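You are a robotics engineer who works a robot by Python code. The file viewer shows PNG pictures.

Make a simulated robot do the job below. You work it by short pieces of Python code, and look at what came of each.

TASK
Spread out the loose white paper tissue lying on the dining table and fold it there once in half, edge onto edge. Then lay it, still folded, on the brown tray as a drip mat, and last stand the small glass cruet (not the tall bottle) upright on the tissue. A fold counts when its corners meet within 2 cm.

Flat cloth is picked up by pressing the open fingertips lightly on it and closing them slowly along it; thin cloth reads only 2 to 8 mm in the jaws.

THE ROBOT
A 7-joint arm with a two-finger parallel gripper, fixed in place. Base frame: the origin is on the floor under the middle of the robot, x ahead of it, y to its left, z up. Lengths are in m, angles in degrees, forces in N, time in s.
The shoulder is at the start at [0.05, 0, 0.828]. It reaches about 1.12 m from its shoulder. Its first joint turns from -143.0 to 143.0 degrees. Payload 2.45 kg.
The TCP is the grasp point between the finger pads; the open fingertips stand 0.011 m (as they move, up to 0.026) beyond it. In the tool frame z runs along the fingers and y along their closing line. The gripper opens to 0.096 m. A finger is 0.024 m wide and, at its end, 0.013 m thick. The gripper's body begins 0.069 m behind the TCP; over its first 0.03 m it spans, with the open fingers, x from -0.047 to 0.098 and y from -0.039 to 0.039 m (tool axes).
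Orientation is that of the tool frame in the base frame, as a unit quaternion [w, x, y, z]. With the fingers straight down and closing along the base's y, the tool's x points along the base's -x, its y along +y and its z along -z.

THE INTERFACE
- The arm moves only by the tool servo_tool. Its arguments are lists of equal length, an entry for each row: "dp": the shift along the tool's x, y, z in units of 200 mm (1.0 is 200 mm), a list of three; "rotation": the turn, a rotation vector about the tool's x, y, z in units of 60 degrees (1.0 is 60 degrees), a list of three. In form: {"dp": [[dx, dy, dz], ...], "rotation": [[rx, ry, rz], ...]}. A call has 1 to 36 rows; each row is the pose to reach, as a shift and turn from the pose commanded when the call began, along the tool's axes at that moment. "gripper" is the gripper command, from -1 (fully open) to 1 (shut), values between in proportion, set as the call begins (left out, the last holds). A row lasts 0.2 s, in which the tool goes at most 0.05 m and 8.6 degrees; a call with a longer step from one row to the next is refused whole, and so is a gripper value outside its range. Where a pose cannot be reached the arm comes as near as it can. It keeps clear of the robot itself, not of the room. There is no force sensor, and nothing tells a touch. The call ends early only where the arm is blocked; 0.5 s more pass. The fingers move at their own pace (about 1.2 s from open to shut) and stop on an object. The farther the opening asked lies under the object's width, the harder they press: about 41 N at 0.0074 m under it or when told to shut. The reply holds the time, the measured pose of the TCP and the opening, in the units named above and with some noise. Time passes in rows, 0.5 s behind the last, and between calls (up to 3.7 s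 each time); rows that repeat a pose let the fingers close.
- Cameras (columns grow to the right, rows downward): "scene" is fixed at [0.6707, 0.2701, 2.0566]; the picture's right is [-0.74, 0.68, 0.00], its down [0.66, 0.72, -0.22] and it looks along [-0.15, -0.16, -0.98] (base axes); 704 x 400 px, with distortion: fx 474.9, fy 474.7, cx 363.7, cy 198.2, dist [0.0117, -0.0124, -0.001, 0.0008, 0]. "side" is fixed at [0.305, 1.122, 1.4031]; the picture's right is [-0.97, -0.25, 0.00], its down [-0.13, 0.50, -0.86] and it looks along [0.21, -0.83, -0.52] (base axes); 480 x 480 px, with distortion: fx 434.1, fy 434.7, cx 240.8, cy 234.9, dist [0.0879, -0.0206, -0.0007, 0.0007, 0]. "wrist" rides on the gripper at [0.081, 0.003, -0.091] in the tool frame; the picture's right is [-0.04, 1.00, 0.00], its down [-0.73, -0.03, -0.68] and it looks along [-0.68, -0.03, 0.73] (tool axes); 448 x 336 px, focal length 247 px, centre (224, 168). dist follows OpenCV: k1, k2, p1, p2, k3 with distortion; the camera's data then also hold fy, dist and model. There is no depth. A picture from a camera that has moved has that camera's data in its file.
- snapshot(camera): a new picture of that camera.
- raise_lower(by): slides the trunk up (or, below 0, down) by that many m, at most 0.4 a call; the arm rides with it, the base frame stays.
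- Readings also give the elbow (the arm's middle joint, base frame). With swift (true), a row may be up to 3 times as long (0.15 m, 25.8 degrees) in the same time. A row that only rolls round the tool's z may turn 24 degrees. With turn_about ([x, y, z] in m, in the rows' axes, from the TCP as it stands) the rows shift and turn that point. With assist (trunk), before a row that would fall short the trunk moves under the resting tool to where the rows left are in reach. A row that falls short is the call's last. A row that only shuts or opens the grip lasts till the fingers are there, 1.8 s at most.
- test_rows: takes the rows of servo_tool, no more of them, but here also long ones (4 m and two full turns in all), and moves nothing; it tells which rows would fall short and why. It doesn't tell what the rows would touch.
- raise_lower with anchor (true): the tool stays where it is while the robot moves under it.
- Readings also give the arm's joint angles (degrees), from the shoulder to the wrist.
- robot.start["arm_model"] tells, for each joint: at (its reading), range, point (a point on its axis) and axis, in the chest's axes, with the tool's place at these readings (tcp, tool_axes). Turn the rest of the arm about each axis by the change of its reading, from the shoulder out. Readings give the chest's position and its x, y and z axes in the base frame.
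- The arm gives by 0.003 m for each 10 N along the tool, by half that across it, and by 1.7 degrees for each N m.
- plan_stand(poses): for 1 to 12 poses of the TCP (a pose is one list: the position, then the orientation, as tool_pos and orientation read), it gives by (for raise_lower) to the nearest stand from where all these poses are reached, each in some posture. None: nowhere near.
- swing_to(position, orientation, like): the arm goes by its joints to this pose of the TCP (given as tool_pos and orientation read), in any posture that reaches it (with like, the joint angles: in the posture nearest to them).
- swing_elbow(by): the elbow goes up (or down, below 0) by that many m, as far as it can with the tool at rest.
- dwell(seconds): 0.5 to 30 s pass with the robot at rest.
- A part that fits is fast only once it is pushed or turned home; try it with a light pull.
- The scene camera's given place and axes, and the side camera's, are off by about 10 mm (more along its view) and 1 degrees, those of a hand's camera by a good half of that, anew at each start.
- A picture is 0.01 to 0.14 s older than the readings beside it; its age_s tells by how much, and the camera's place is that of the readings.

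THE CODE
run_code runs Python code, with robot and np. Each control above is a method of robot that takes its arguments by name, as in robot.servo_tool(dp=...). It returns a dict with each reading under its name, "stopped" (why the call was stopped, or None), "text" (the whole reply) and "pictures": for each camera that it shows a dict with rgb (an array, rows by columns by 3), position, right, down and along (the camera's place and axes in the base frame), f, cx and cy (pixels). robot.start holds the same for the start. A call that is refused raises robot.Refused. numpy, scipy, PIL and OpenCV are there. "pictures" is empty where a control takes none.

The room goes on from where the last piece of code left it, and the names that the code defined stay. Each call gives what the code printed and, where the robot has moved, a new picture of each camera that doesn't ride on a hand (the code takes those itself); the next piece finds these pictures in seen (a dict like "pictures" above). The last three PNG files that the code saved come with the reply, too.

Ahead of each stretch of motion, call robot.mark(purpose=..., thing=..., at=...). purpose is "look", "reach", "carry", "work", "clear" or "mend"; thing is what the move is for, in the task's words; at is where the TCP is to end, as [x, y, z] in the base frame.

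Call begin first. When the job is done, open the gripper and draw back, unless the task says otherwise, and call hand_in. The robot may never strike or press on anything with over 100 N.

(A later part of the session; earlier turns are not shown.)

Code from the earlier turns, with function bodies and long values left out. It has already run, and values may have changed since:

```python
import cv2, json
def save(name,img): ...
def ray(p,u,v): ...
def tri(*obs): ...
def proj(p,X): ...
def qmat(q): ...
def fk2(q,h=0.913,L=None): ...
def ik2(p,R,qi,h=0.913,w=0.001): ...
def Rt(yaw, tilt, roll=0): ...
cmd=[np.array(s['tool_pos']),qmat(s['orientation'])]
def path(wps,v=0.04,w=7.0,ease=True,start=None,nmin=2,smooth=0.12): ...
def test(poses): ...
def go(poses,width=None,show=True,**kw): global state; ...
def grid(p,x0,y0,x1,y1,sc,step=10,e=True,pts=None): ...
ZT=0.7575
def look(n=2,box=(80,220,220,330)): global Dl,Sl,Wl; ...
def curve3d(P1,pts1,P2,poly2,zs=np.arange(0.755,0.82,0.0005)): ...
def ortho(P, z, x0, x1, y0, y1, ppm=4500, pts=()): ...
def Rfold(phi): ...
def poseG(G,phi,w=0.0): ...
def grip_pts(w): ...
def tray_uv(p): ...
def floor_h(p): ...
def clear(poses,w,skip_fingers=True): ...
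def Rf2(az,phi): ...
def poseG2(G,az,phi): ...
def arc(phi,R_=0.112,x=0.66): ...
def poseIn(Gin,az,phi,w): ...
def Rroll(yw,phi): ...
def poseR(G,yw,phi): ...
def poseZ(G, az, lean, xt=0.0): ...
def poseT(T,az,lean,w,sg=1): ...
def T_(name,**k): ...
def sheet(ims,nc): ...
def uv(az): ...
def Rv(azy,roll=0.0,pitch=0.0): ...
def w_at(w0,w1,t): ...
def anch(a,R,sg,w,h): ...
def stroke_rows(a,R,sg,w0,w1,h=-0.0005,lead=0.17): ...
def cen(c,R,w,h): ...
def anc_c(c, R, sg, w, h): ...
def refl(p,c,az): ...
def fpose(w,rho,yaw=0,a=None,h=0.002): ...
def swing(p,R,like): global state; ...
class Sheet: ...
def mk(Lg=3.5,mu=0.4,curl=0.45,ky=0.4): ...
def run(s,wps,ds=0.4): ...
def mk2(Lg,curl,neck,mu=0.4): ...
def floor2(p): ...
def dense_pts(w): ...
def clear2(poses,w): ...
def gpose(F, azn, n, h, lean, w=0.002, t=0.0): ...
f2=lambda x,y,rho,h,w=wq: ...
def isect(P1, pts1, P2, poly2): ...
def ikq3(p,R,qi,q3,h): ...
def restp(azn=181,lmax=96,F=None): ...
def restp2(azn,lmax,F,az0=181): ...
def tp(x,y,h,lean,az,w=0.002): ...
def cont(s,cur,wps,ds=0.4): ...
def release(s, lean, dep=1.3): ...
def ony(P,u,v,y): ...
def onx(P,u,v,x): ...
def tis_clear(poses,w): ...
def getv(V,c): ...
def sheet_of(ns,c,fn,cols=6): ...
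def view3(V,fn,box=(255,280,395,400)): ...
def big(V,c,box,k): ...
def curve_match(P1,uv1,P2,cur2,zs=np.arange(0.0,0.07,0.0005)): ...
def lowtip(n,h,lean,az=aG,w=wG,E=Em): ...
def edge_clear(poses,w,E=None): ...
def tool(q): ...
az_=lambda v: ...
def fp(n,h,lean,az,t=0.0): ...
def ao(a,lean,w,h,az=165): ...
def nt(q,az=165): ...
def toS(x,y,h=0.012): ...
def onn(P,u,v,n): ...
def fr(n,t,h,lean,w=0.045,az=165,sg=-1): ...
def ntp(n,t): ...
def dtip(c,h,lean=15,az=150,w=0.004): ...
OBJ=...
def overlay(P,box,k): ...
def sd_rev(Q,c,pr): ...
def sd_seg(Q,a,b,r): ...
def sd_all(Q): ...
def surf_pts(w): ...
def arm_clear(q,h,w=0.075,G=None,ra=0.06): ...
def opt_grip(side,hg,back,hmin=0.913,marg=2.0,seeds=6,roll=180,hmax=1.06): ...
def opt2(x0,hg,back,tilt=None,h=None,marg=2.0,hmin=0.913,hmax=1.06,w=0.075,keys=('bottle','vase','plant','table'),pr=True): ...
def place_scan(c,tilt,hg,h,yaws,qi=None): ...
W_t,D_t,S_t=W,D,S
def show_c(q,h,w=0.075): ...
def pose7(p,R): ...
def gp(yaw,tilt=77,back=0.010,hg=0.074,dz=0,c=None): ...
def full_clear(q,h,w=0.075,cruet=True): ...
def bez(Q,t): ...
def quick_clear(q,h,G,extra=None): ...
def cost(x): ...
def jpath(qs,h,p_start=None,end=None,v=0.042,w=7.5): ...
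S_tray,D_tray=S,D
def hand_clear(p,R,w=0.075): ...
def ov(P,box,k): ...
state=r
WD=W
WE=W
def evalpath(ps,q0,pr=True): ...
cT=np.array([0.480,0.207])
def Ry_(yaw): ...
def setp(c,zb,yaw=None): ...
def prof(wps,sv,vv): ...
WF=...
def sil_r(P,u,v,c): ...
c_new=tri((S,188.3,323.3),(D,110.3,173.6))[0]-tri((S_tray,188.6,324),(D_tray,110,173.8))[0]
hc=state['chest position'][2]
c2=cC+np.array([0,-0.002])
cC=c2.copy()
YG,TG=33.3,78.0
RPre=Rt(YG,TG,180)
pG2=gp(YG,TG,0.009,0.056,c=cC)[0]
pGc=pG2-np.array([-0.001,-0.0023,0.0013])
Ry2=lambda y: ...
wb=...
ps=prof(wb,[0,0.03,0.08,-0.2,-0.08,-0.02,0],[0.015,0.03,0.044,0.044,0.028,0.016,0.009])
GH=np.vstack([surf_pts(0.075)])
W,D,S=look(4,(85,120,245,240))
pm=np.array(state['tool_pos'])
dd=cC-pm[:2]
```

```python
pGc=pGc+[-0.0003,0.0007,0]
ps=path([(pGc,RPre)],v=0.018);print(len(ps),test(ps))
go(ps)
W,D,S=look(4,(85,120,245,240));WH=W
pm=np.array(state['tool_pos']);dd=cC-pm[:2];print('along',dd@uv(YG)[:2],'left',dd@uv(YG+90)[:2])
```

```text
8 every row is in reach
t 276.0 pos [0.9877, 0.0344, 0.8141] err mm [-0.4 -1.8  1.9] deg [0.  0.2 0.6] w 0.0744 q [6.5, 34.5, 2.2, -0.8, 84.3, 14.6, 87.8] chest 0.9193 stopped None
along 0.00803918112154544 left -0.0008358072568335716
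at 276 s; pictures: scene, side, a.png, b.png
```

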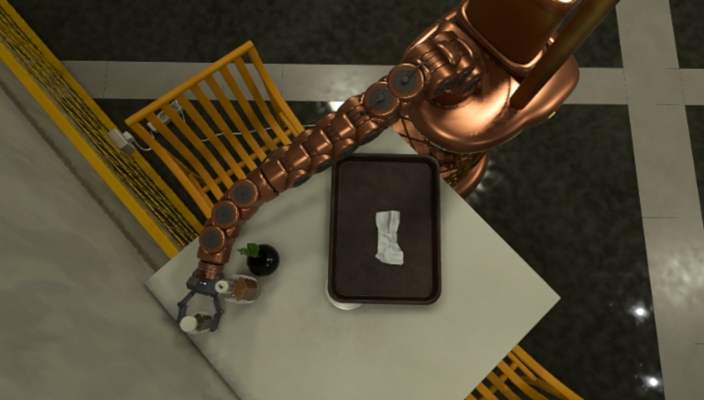

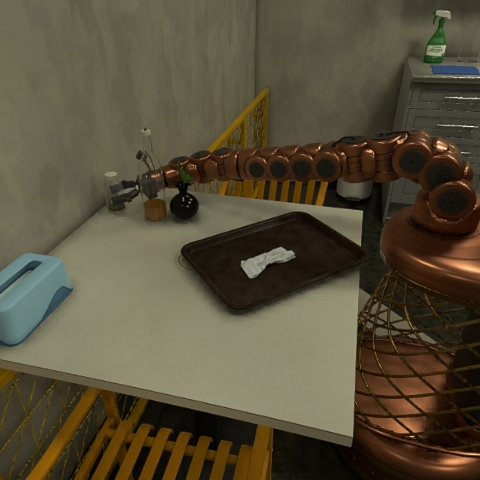

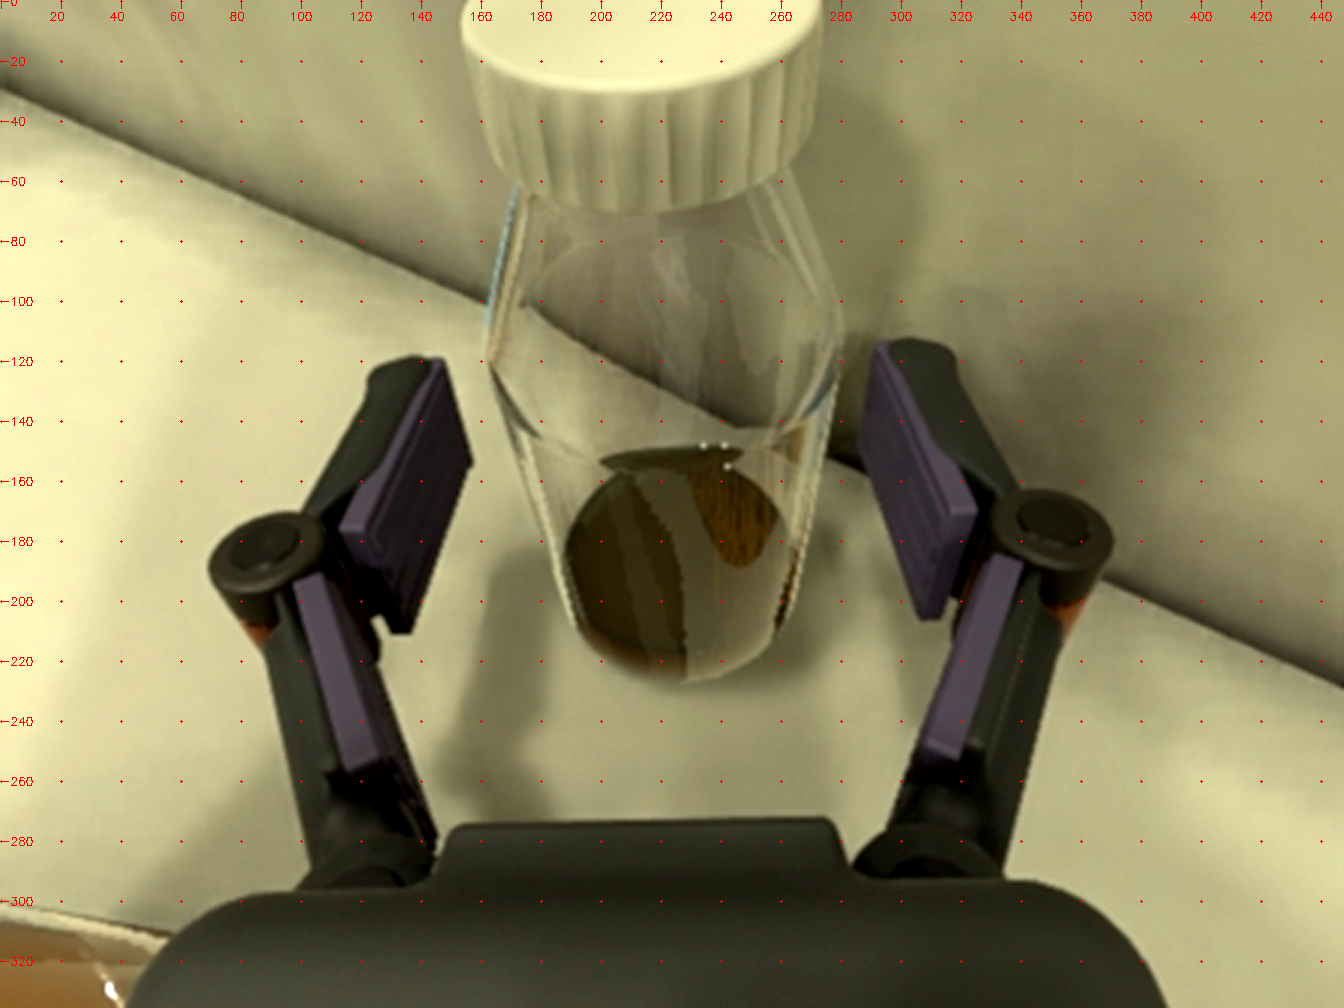

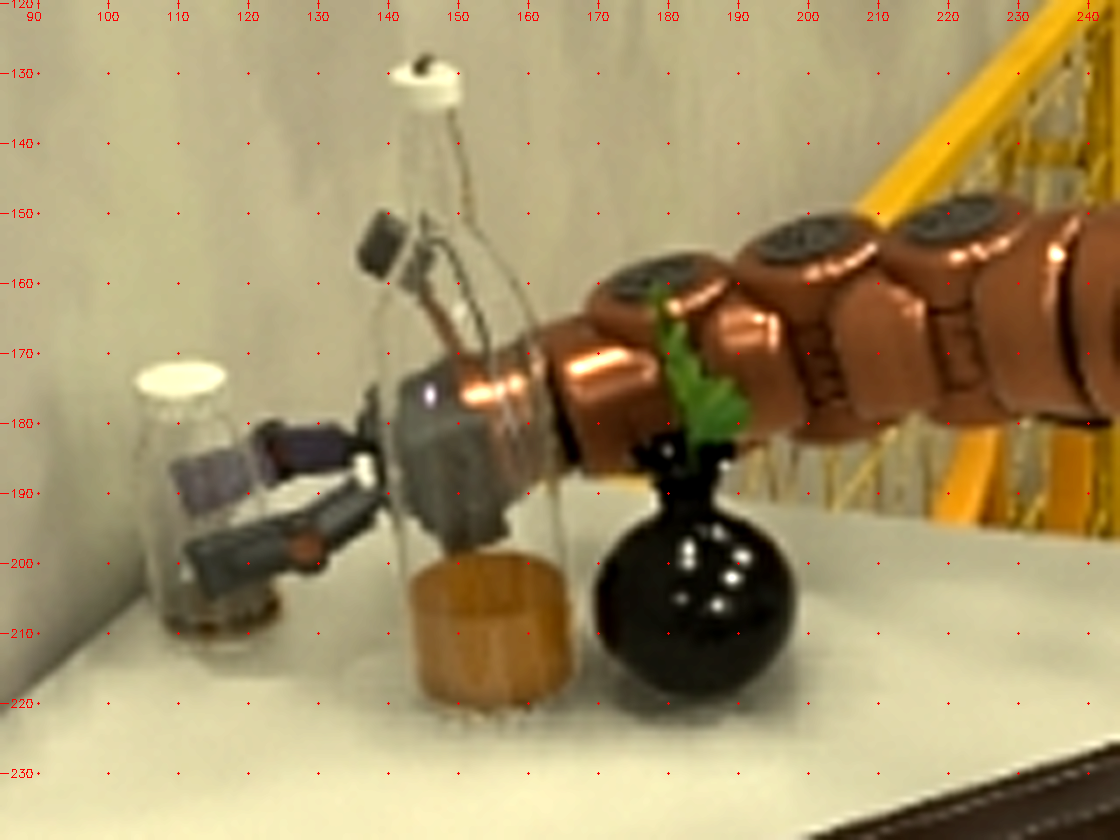

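```python
go([(cmd[0].copy(),cmd[1])]*3,gripper=1.0)
W,D,S=look(4,(85,120,245,240));WI=W
st_grip=state
```

```text
t 277.5 pos [0.9877, 0.0346, 0.8143] err mm [-0.4 -1.6  2.1] deg [-0.2 -0.1  0.3] w 0.0533 q [6.4, 34.4, 2.3, -0.6, 84.8, 14.6, 86.8] chest 0.9193 stopped None
at 278 s; pictures: scene, side, a.png, b.png
```

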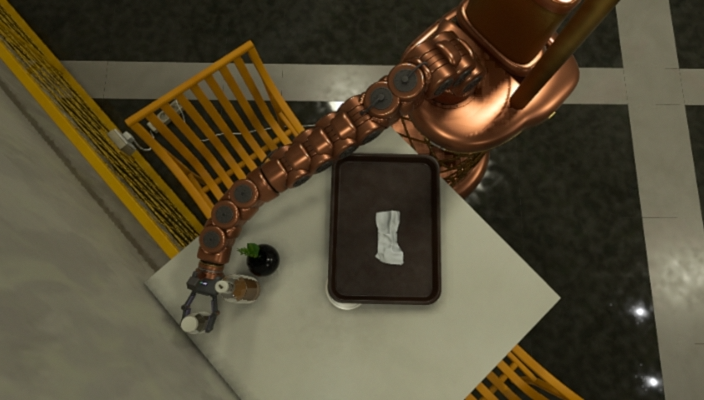

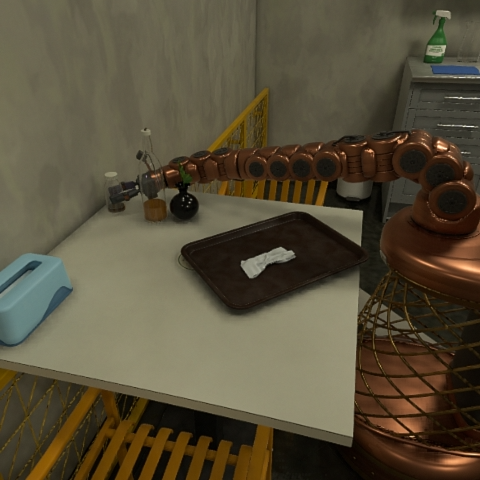

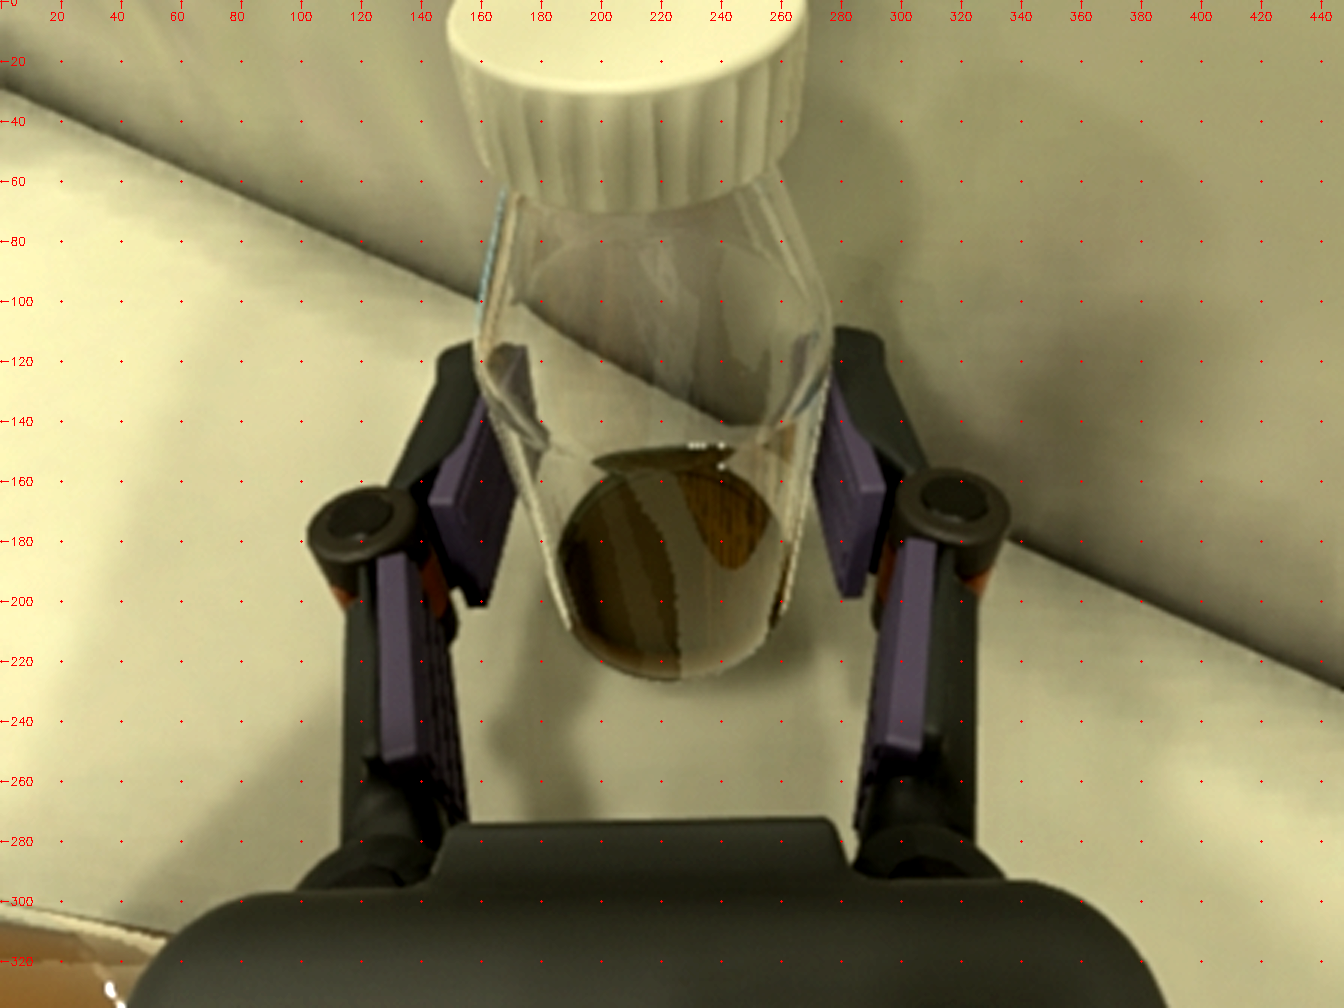

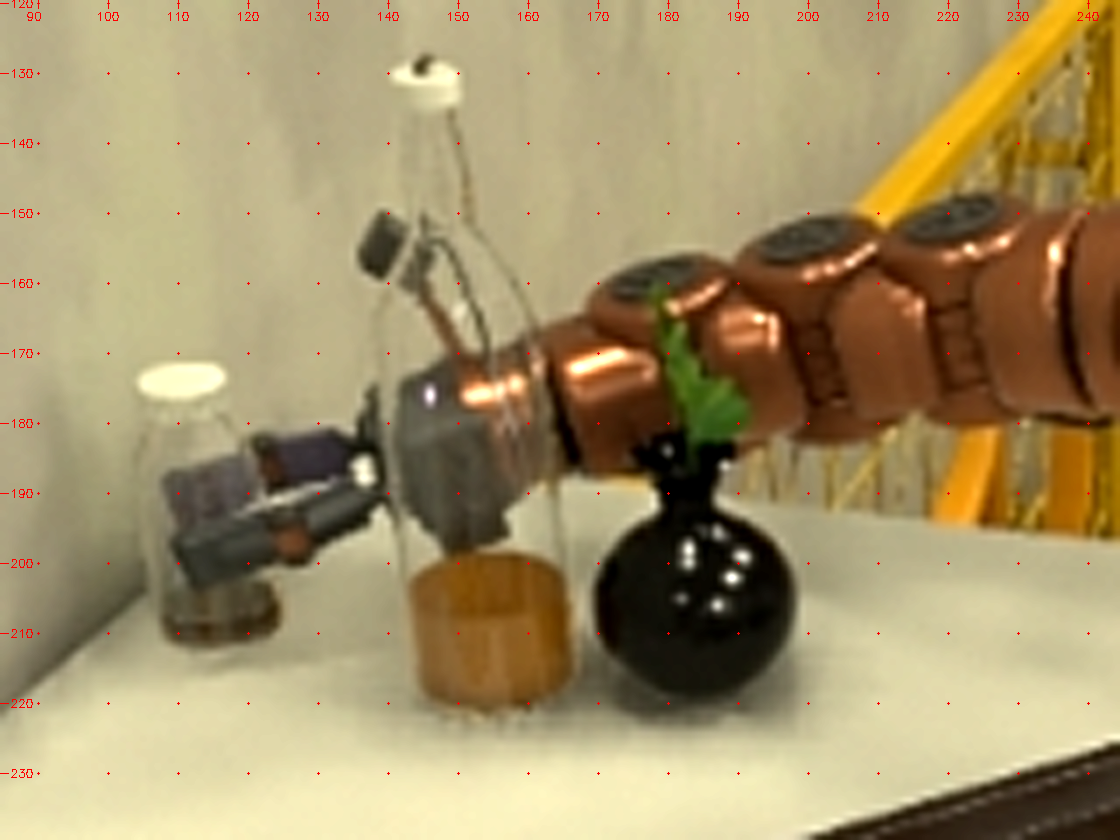

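```python
robot.mark(purpose='carry',thing='small glass cruet',at=[0.48,0.199,0.825])
p0=cmd[0].copy()
ps=path([(p0+[0,0,0.012],RPre)],v=0.004);print(len(ps),test(ps))
go(ps)
W,D,S=look(4,(85,150,165,225));WJ=W
save('a.png',np.hstack([grid(WI,120,0,320,260,4),grid(WJ,120,0,320,260,4)]))
```

```text
6 every row is in reach
t 279.0 pos [0.9874, 0.0346, 0.8271] err mm [-0.7 -1.6  2.9] deg [-0.2 -0.2  0.5] w 0.0533 q [6.4, 33.7, 2.3, -0.1, 84.8, 14.6, 86.5] chest 0.9193 stopped None
at 279 s; pictures: scene, side, b.png, a.png
```

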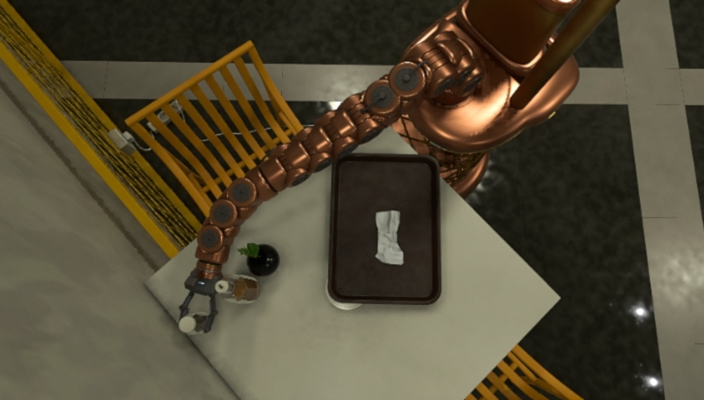

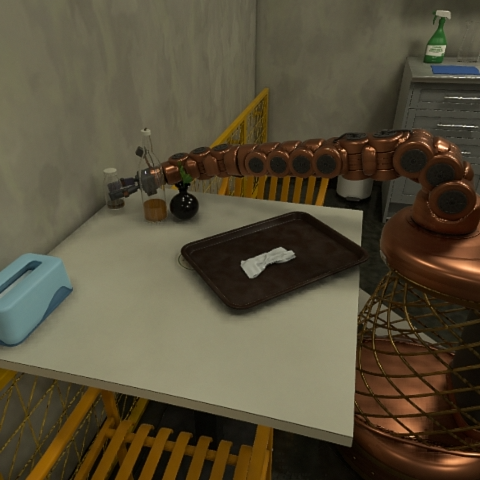

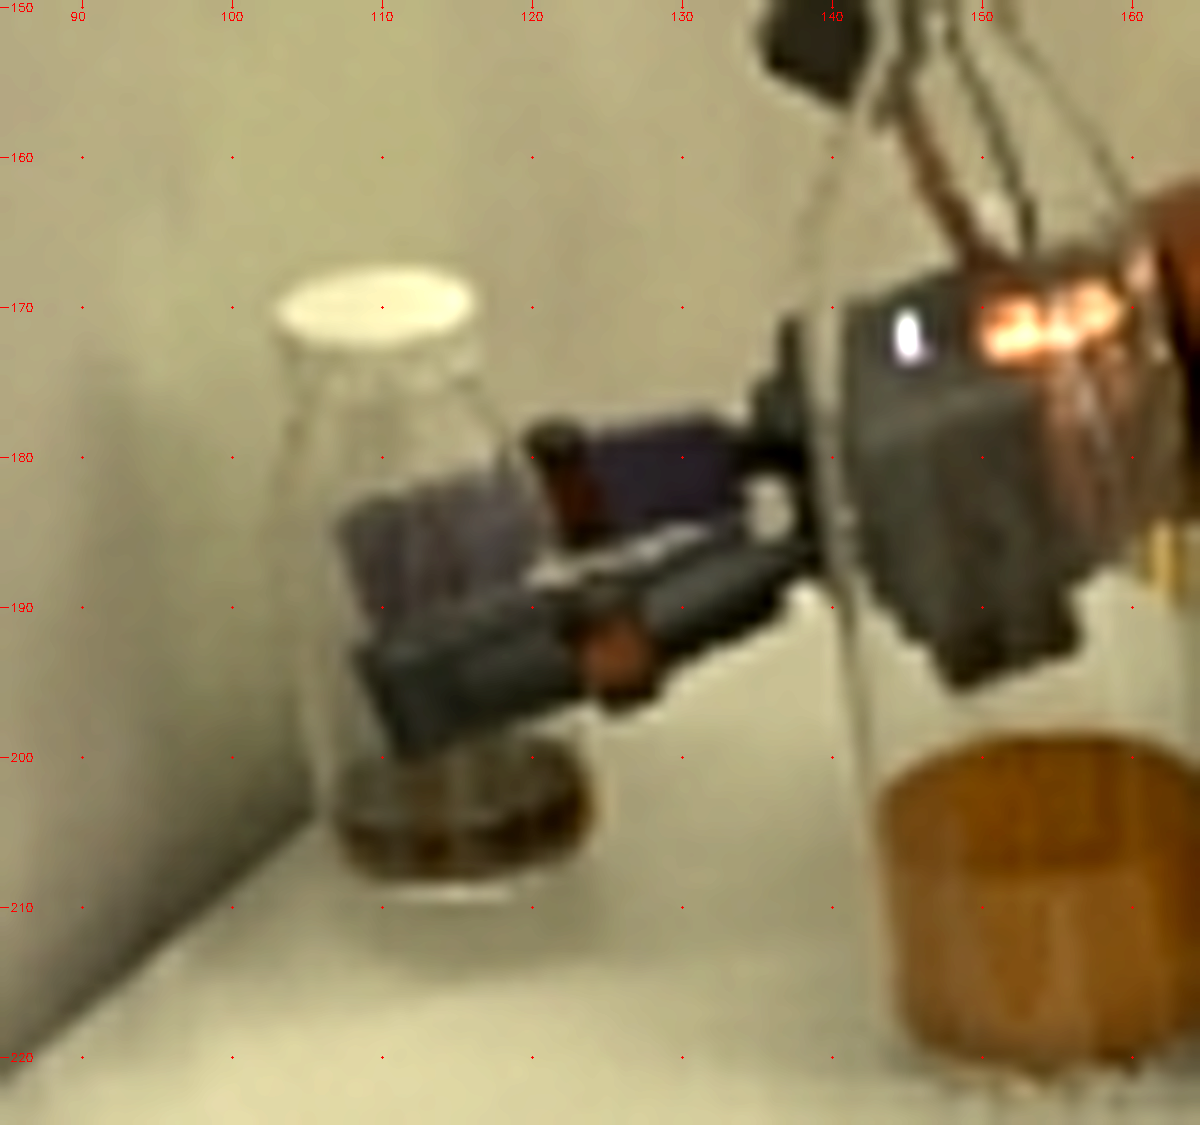

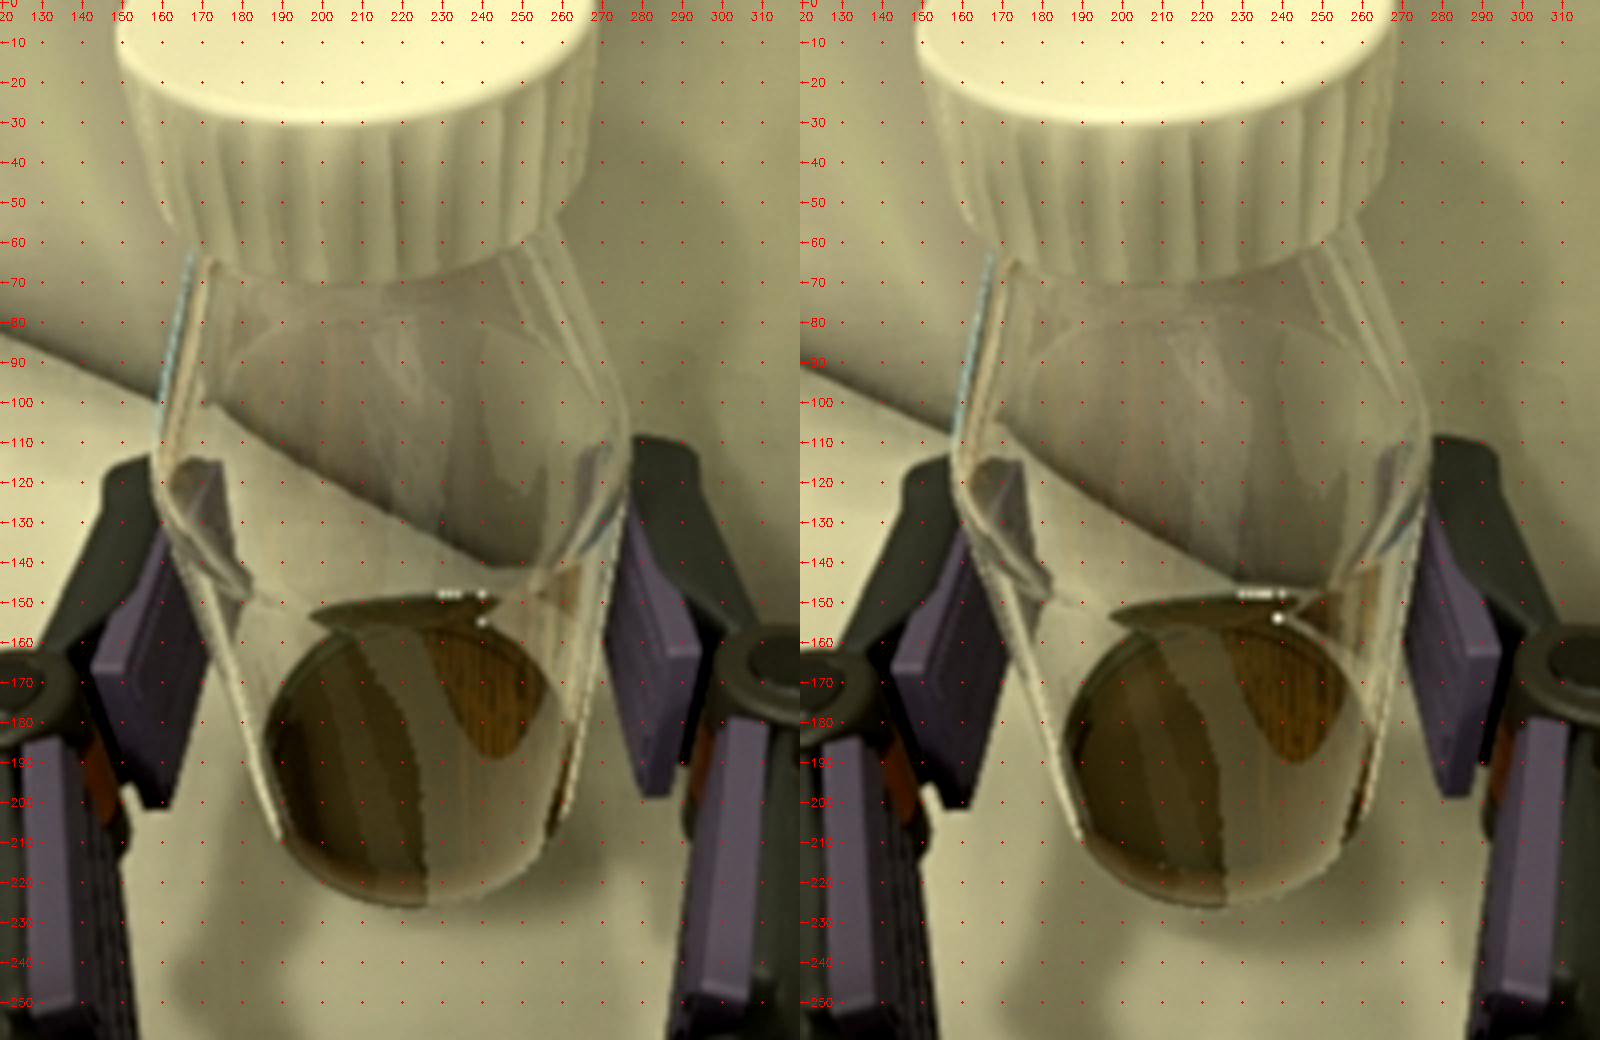

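```python
pg=np.array(st_grip['tool_pos']);Rg=qmat(st_grip['orientation'])
cCg=cC+np.array([0.0002,0.001]);cCg=cCg+uv(YG+90)[:2]*(-(cCg-pg[:2])@uv(YG+90)[:2])
offT=Rg.T@(np.r_[cCg,ZT]-pg);print('base in tool',offT)
CP=np.array([np.r_[cCg+0.027*uv(a)[:2],ZT+h] for a in range(0,360,30) for h in (0,0.04,0.08,0.12)]);CP=(CP-pg)@Rg
GH=np.vstack([surf_pts(0.054),CP]);hc=state['chest position'][2]
p1=cmd[0].copy()
wps=[(np.r_[p1[:2]+[0,-0.003],0.885],Ry_(YG)),(np.r_[p1[:2]+[-0.003,-0.008],0.95],Ry_(YG)),(np.array([0.955,-0.012,1.012]),Ry_(35.5)),(np.array([0.88,-0.07,1.045]),Ry_(42)),(np.array([0.78,-0.075,1.045]),Ry_(53)),(np.array([0.66,0.0,1.015]),Ry_(68)),(np.array([0.55,0.11,0.955]),Ry_(83)),(setp(cT+[0.001,0.004],0.845)[0]+[0.008,-0.012,0],Ry_(91)),setp(cT+[0.001,0.004],0.793)]
ps=prof(wps,[0,0.02,0.12,0.22,-0.15,-0.03,0],[0.007,0.015,0.025,0.036,0.036,0.02,0.008])
print(len(ps));qE=evalpath(ps,state['joint angles']);print(test(ps))
pf=setp(cT,0.766);print(pf[0],clear2([pf],0.054));q,e,a=ik2(*pf,qE,hc);pts=fk2(q,hc)[2];print(q.round(0),pts[-5:].round(3),tray_uv(pts[-5:]))
```

```text
base in tool [-0.0538 -0.0001  0.0203]
32
[0.988 0.036 0.833] yaw 33 [ 6. 33.  3.  1. 86. 14. 86.] e0.0 [16, 34, 16, 18, 18]
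[0.988 0.035 0.845] yaw 33 [ 6. 32.  3.  1. 86. 14. 85.] e0.0 [16, 37, 18, 31, 18]
[0.988 0.035 0.861] yaw 33 [ 5. 32.  3.  2. 85. 15. 86.] e0.0 [17, 43, 13, 47, 18]
[0.988 0.034 0.878] yaw 33 [ 5. 31.  3.  2. 84. 15. 87.] e0.0 [17, 52, 12, 64, 18]
[0.988 0.032 0.897] yaw 33 [ 5. 30.  3.  2. 83. 15. 88.] e0.0 [18, 64, 14, 83, 19]
[0.987 0.031 0.918] yaw 33 [ 6. 29.  3.  3. 81. 15. 90.] e0.0 [19, 79, 22, 104, 19]
[0.986 0.029 0.942] yaw 33 [ 6. 29.  3.  3. 80. 15. 92.] e0.0 [20, 97, 35, 127, 21]
[0.982 0.023 0.966] yaw 34 [ 7. 28.  3.  3. 78. 15. 94.] e0.0 [27, 117, 56, 152, 25]
[0.972 0.009 0.989] yaw 35 [ 7. 27.  3.  4. 77. 16. 94.] e0.0 [41, 136, 73, 175, 34]
[ 0.957 -0.01   1.01 ] yaw 35 [ 8. 25.  4.  5. 78. 17. 92.] e0.0 [51, 154, 89, 196, 49]
[ 0.936 -0.033  1.027] yaw 38 [10. 24.  5.  6. 77. 19. 90.] e0.0 [57, 168, 103, 212, 69]
[ 0.911 -0.055  1.039] yaw 40 [12. 23.  6.  7. 77. 20. 87.] e0.0 [66, 166, 114, 225, 93]
[ 0.88  -0.07   1.045] yaw 42 [13. 21.  7.  9. 76. 22. 82.] e0.0 [69, 159, 99, 231, 124]
[ 0.845 -0.073  1.045] yaw 46 [14. 20.  8. 11. 74. 23. 77.] e0.0 [75, 145, 79, 231, 158]
[ 0.809 -0.075  1.045] yaw 50 [16. 19.  9. 13. 72. 25. 73.] e0.0 [84, 137, 68, 231, 193]
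[ 0.774 -0.075  1.045] yaw 54 [17. 18. 10. 14. 69. 26. 70.] e0.0 [98, 134, 66, 230, 228]
[ 0.74  -0.063  1.041] yaw 58 [18. 17. 10. 16. 67. 27. 66.] e0.0 [108, 127, 65, 226, 261]
[ 0.712 -0.044  1.033] yaw 61 [18. 16. 10. 18. 65. 27. 62.] e0.0 [115, 119, 68, 219, 290]
[ 0.685 -0.022  1.024] yaw 65 [18. 15. 11. 19. 63. 27. 58.] e0.0 [125, 113, 80, 210, 316]
[0.659 0.001 1.015] yaw 68 [18. 14. 11. 21. 61. 28. 55.] e0.0 [141, 113, 92, 200, 343]
[0.633 0.023 1.004] yaw 71 [18. 14. 11. 22. 59. 27. 51.] e0.0 [157, 121, 107, 190, 369]
[0.609 0.046 0.992] yaw 75 [17. 13. 11. 23. 58. 27. 47.] e0.0 [175, 134, 127, 178, 394]
[0.586 0.069 0.979] yaw 78 [16. 13. 11. 25. 57. 27. 44.] e0.0 [196, 152, 148, 141, 418]
[0.564 0.094 0.965] yaw 81 [15. 13. 11. 26. 56. 27. 40.] e0.0 [215, 171, 165, 127, 439]
[0.543 0.118 0.95 ] yaw 84 [13. 13. 11. 27. 55. 26. 37.] e0.0 [236, 187, 182, 129, 459]
[0.523 0.143 0.938] yaw 86 [12. 13. 11. 28. 56. 25. 33.] e0.0 [258, 202, 198, 117, 478]
[0.507 0.166 0.926] yaw 88 [10. 13. 11. 29. 56. 25. 30.] e0.0 [277, 214, 207, 105, 489]
[0.494 0.184 0.912] yaw 90 [ 8. 14. 11. 29. 57. 24. 27.] e0.0 [277, 216, 205, 91, 494]
[0.487 0.194 0.893] yaw 91 [ 7. 14. 12. 29. 57. 24. 24.] e0.0 [277, 211, 202, 72, 497]
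[0.483 0.199 0.874] yaw 92 [ 6. 15. 12. 29. 57. 24. 22.] e0.0 [278, 208, 201, 53, 499]
[0.482 0.201 0.859] yaw 92 [ 5. 16. 12. 29. 57. 24. 20.] e0.0 [278, 203, 199, 39, 499]
[0.481 0.202 0.85 ] yaw 92 [ 5. 16. 12. 29. 57. 24. 19.] e0.0 [278, 200, 198, 29, 499]
every row is in reach
[0.4804 0.1984 0.8228] [30]
[ 5. 18. 12. 29. 57. 24. 16.] [[ 0.469 -0.102  0.964]
 [ 0.482 -0.066  0.906]
 [ 0.488 -0.008  0.867]
 [ 0.486  0.05   0.854]
 [ 0.48   0.198  0.823]] (array([-0.2058, -0.1703, -0.1249, -0.0836,  0.0206]), array([-0.1988, -0.1829, -0.1478, -0.1061, -0.0007]))
at 279 s; pictures: scene, side
```

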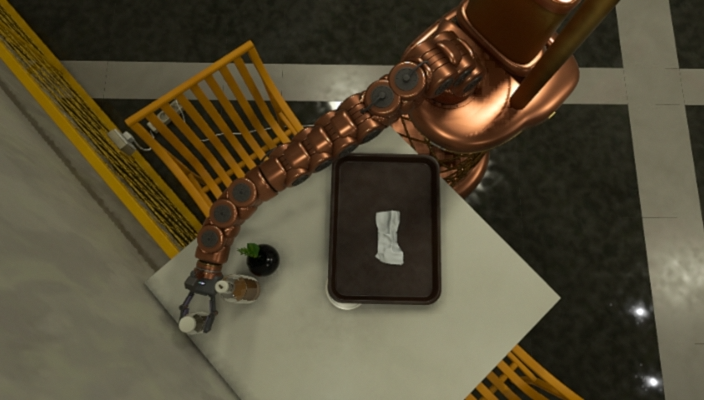

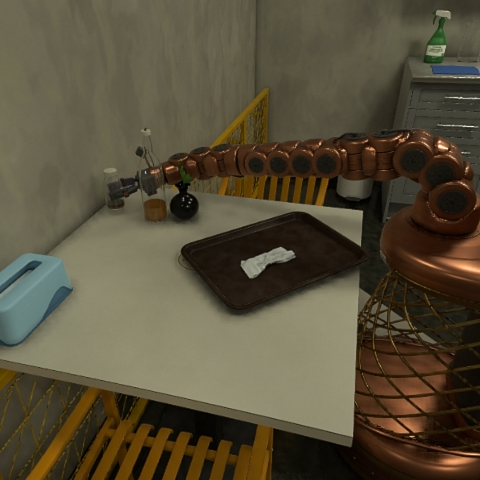

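```python
robot.mark(purpose='carry',thing='small glass cruet',at=[float(x) for x in pf[0]])
go(ps)
W,D,S=look(4,(215,175,320,295));WK=W
save('c.png',grid(S,340,170,440,285,9))
pm=np.array(state['tool_pos']);Rm=qmat(state['orientation']);print('base',pm+Rm@offT,'axis',Rm@Rg.T@[0,0,1])
```

```text
t 285.9 pos [0.4796, 0.1982, 0.852] err mm [-1.8 -4.2  2.2] deg [-0.1 -0.  -0. ] w 0.0533 q [5.2, 16.2, 13.0, 29.0, 55.2, 23.2, 19.8] chest 0.9185 stopped None
base [0.4792 0.2068 0.7952] axis [0.0028 0.001  1.    ]
at 286 s; pictures: scene, side, a.png, b.png, c.png
```

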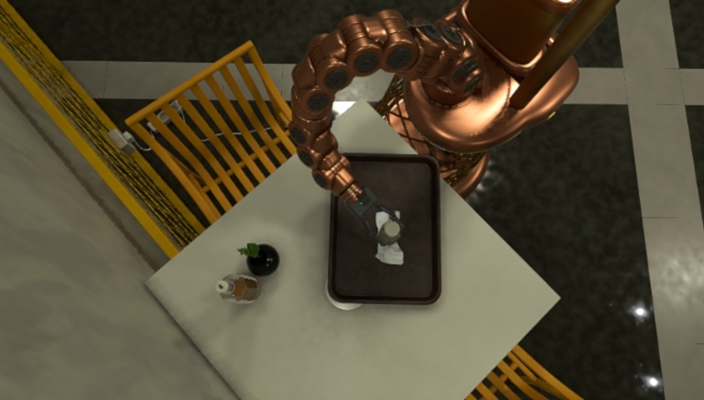

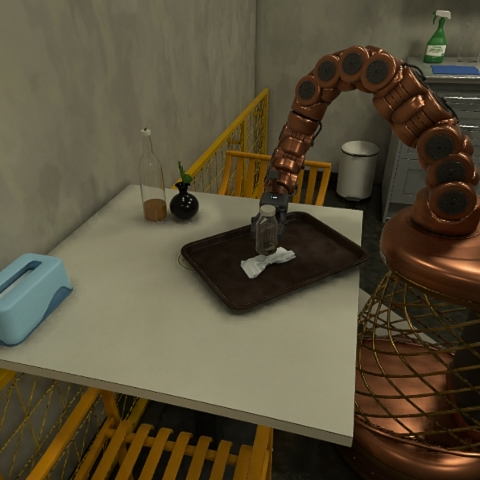

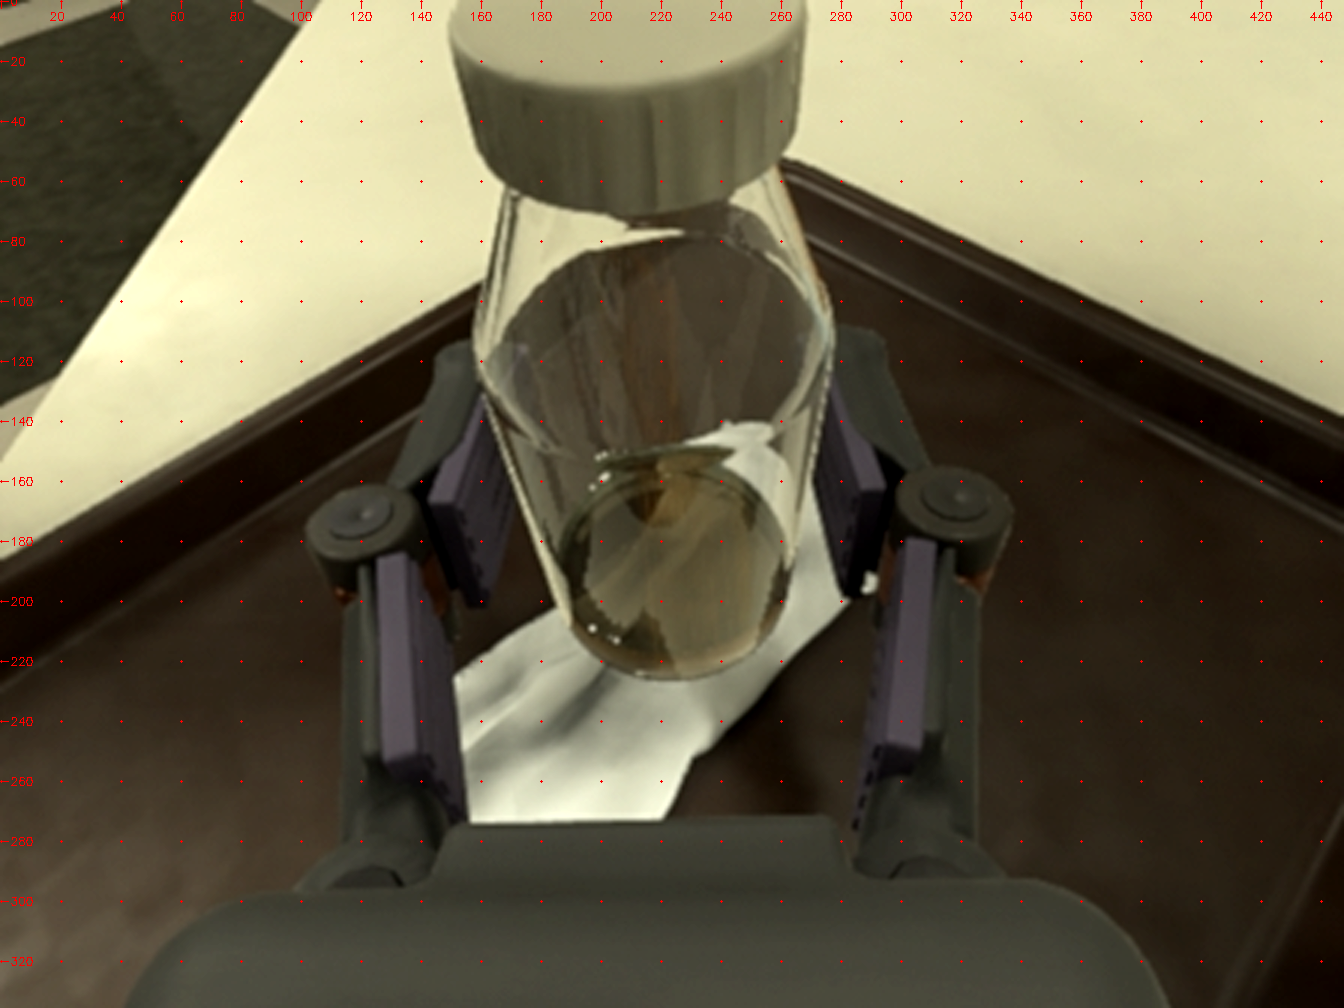

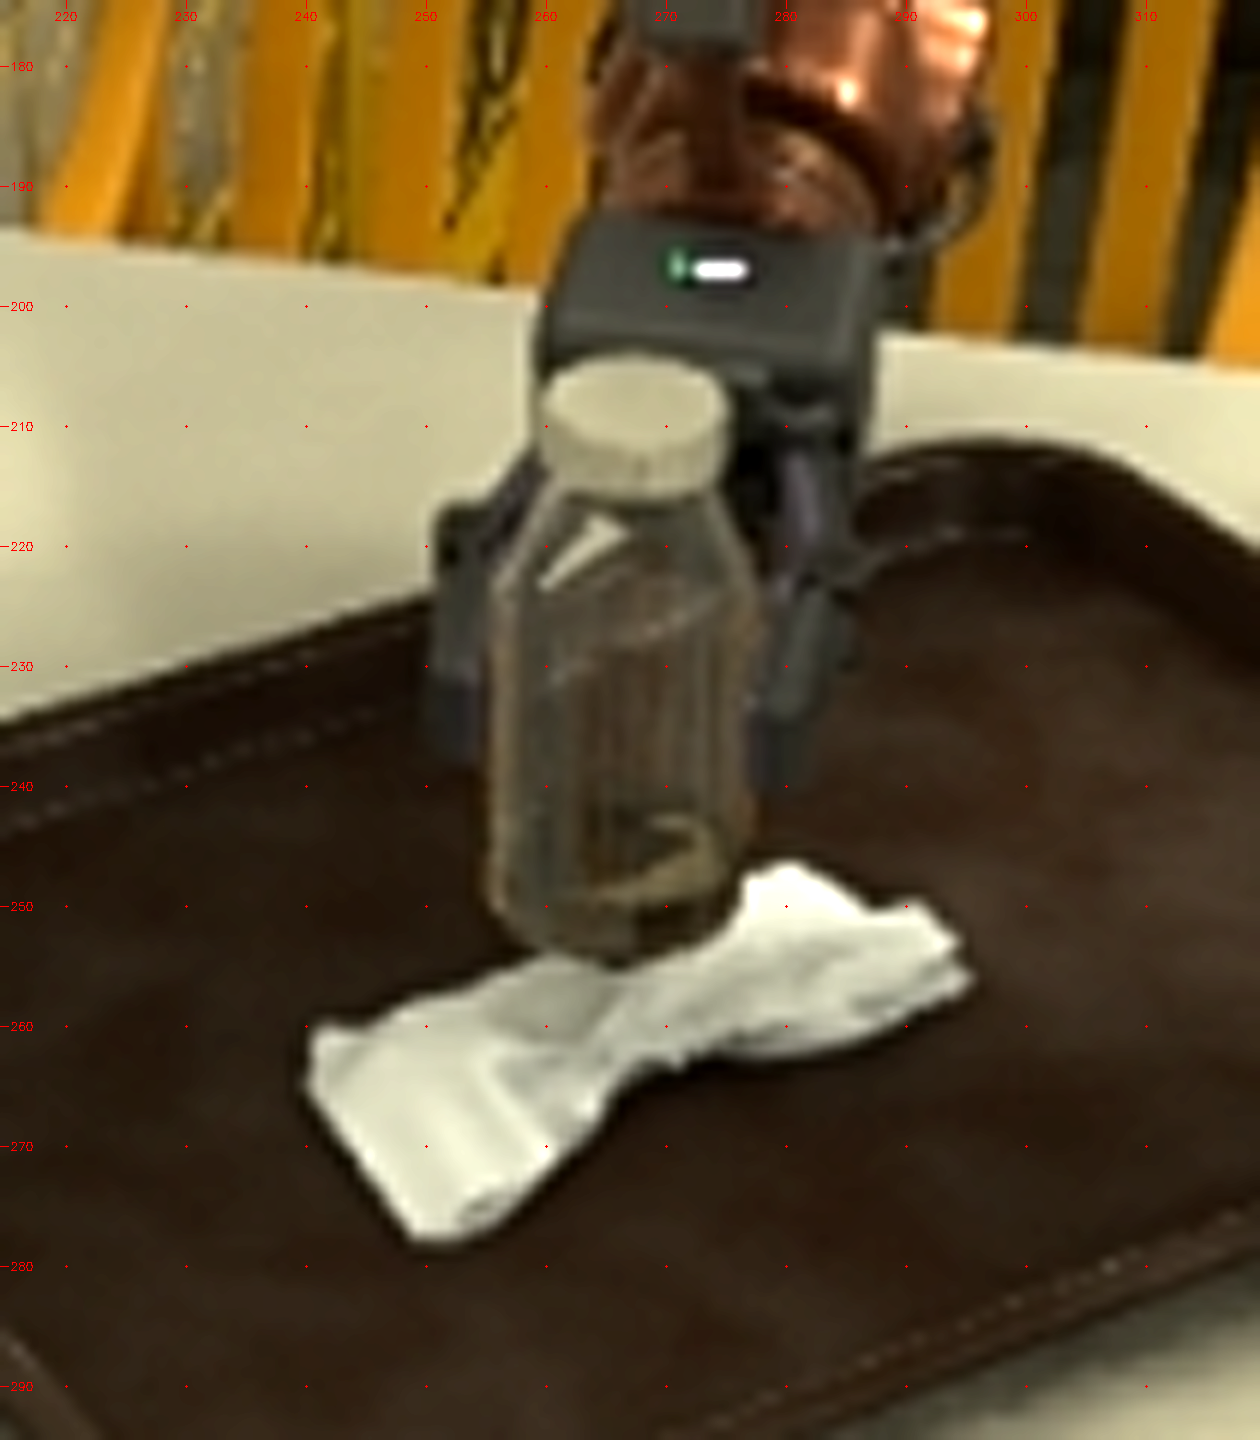

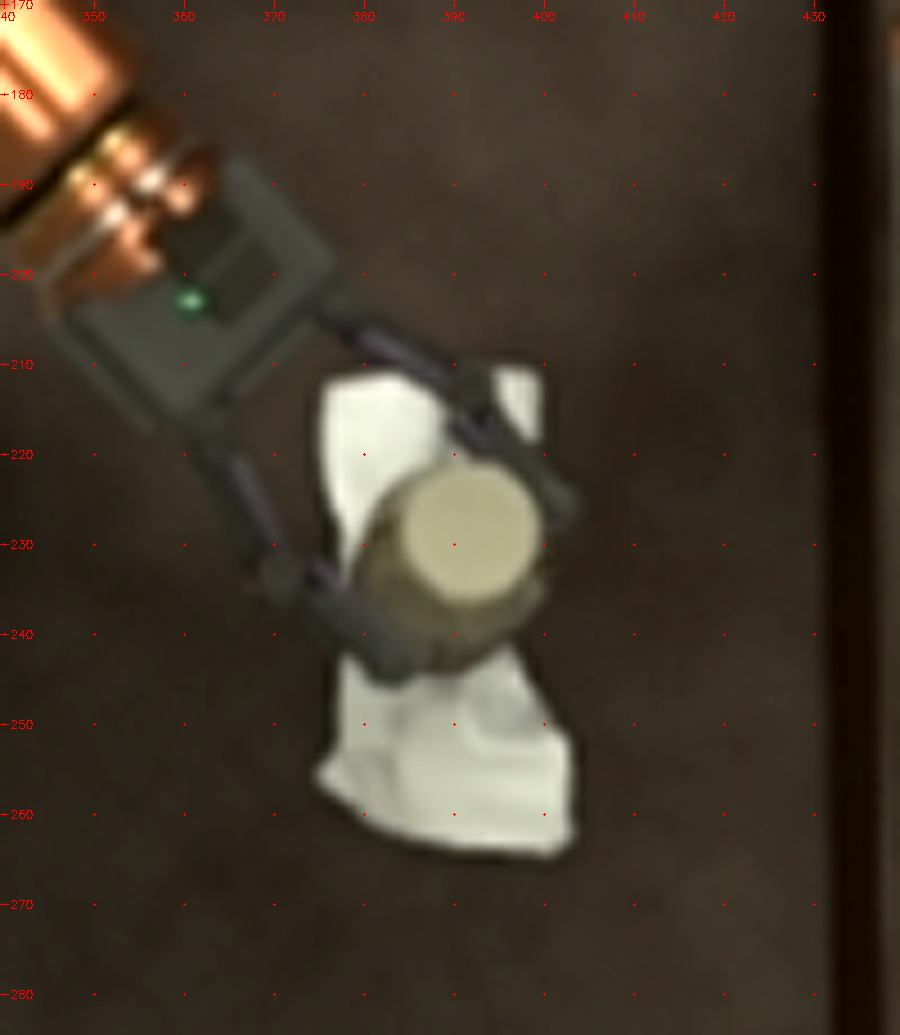

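```python
b=(pm+Rm@offT)[:2]
def foot(P,box,k,z=0.771,c=None):
    c=b if c is None else c
    im=grid(P,*box,k);t=np.radians(np.arange(0,361,10));U=proj(P,np.c_[c[0]+0.027*np.cos(t),c[1]+0.027*np.sin(t),np.full(len(t),z)])
    cv2.polylines(im,[((U-[box[0],box[1]]+.5)*k).astype(np.int32)],False,(0,120,255),1);return im
save('a.png',np.hstack([foot(WF,(150,140,300,280),4),foot(W_t,(160,0,310,140),4)]))
save('b.png',np.hstack([foot(S_tray,(365,205,410,270),10),foot(D_tray,(235,230,300,295),10)]))
T_('cap',S=(392,228.3),D=(267.5,208.2));print(pm+Rm@offT+[0,0,0.1215])
```

```text
cap [0.4792 0.2101 0.9163] h 159 [0.3 0.3]
[0.4792 0.2068 0.9167]
at 286 s; pictures: a.png, b.png
```

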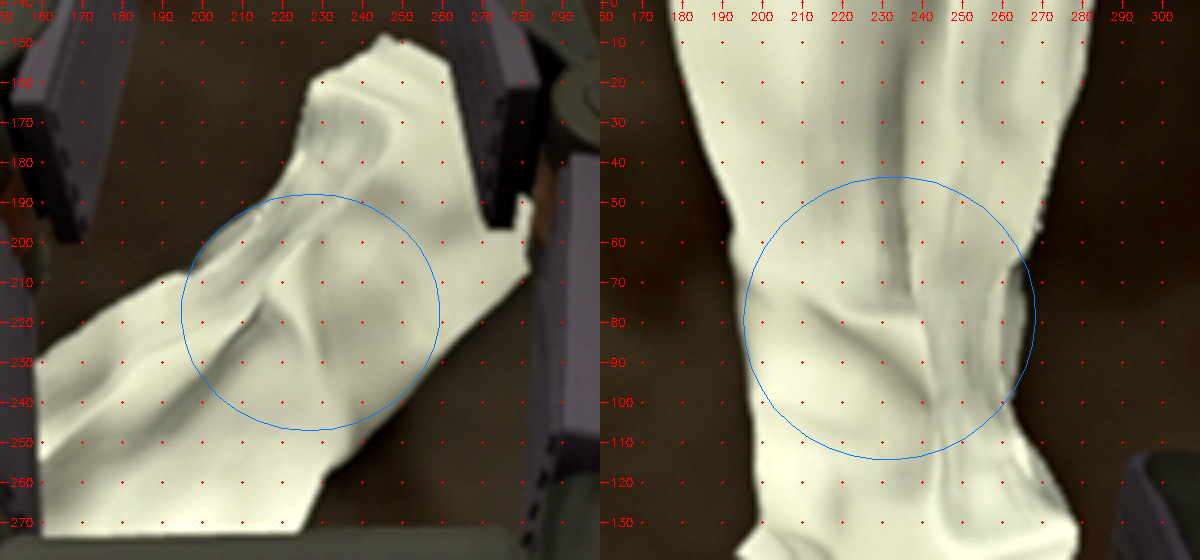

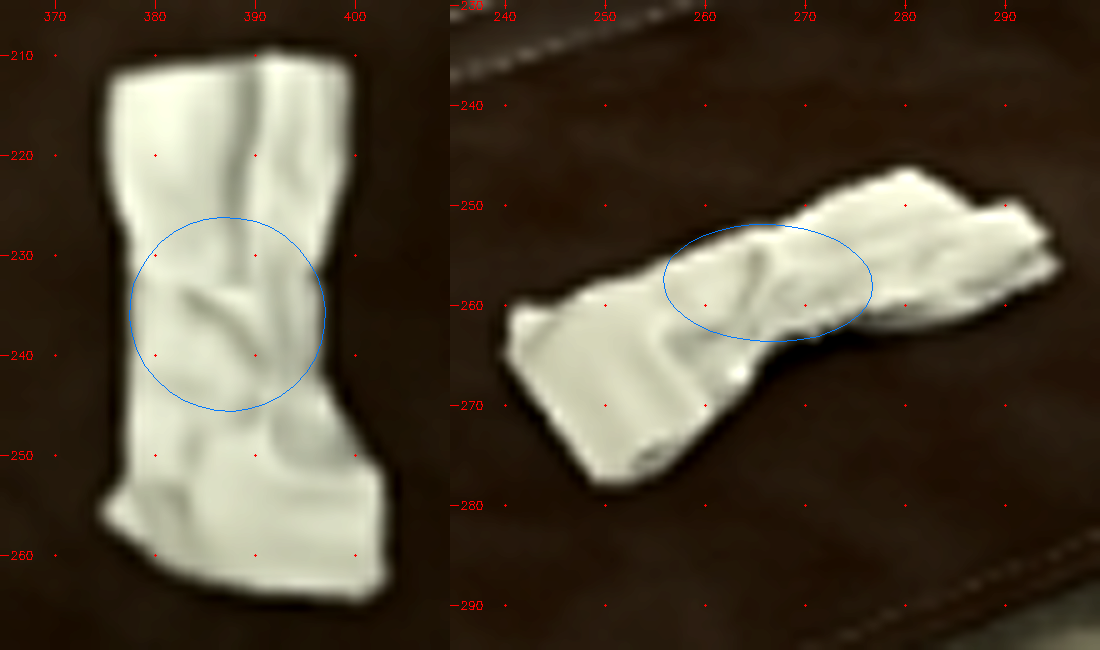

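```python
p2=cmd[0].copy();RS=cmd[1]
ps=prof([(p2+[0.0003,-0.0005,-0.0272],RS)],[0,0.006,-0.008,0],[0.005,0.008,0.005,0.002]);print(len(ps),test(ps))
go(ps)
W,D,S=look(4,(225,200,305,290));WL=W
save('c.png',grid(S,350,190,430,280,10))
pm=np.array(state['tool_pos']);Rm=qmat(state['orientation']);print('base',pm+Rm@offT,'axis',Rm@Rg.T@[0,0,1])
```

```text
6 every row is in reach
t 287.3 pos [0.4819, 0.1977, 0.8232] err mm [ 0.2 -4.2  0.6] deg [0. 0. 0.] w 0.0533 q [4.3, 17.7, 13.8, 28.5, 54.7, 23.1, 17.3] chest 0.9185 stopped None
base [0.4814 0.2063 0.7664] axis [ 0.0039 -0.0001  1.    ]
at 287 s; pictures: scene, side, a.png, b.png, c.png
```

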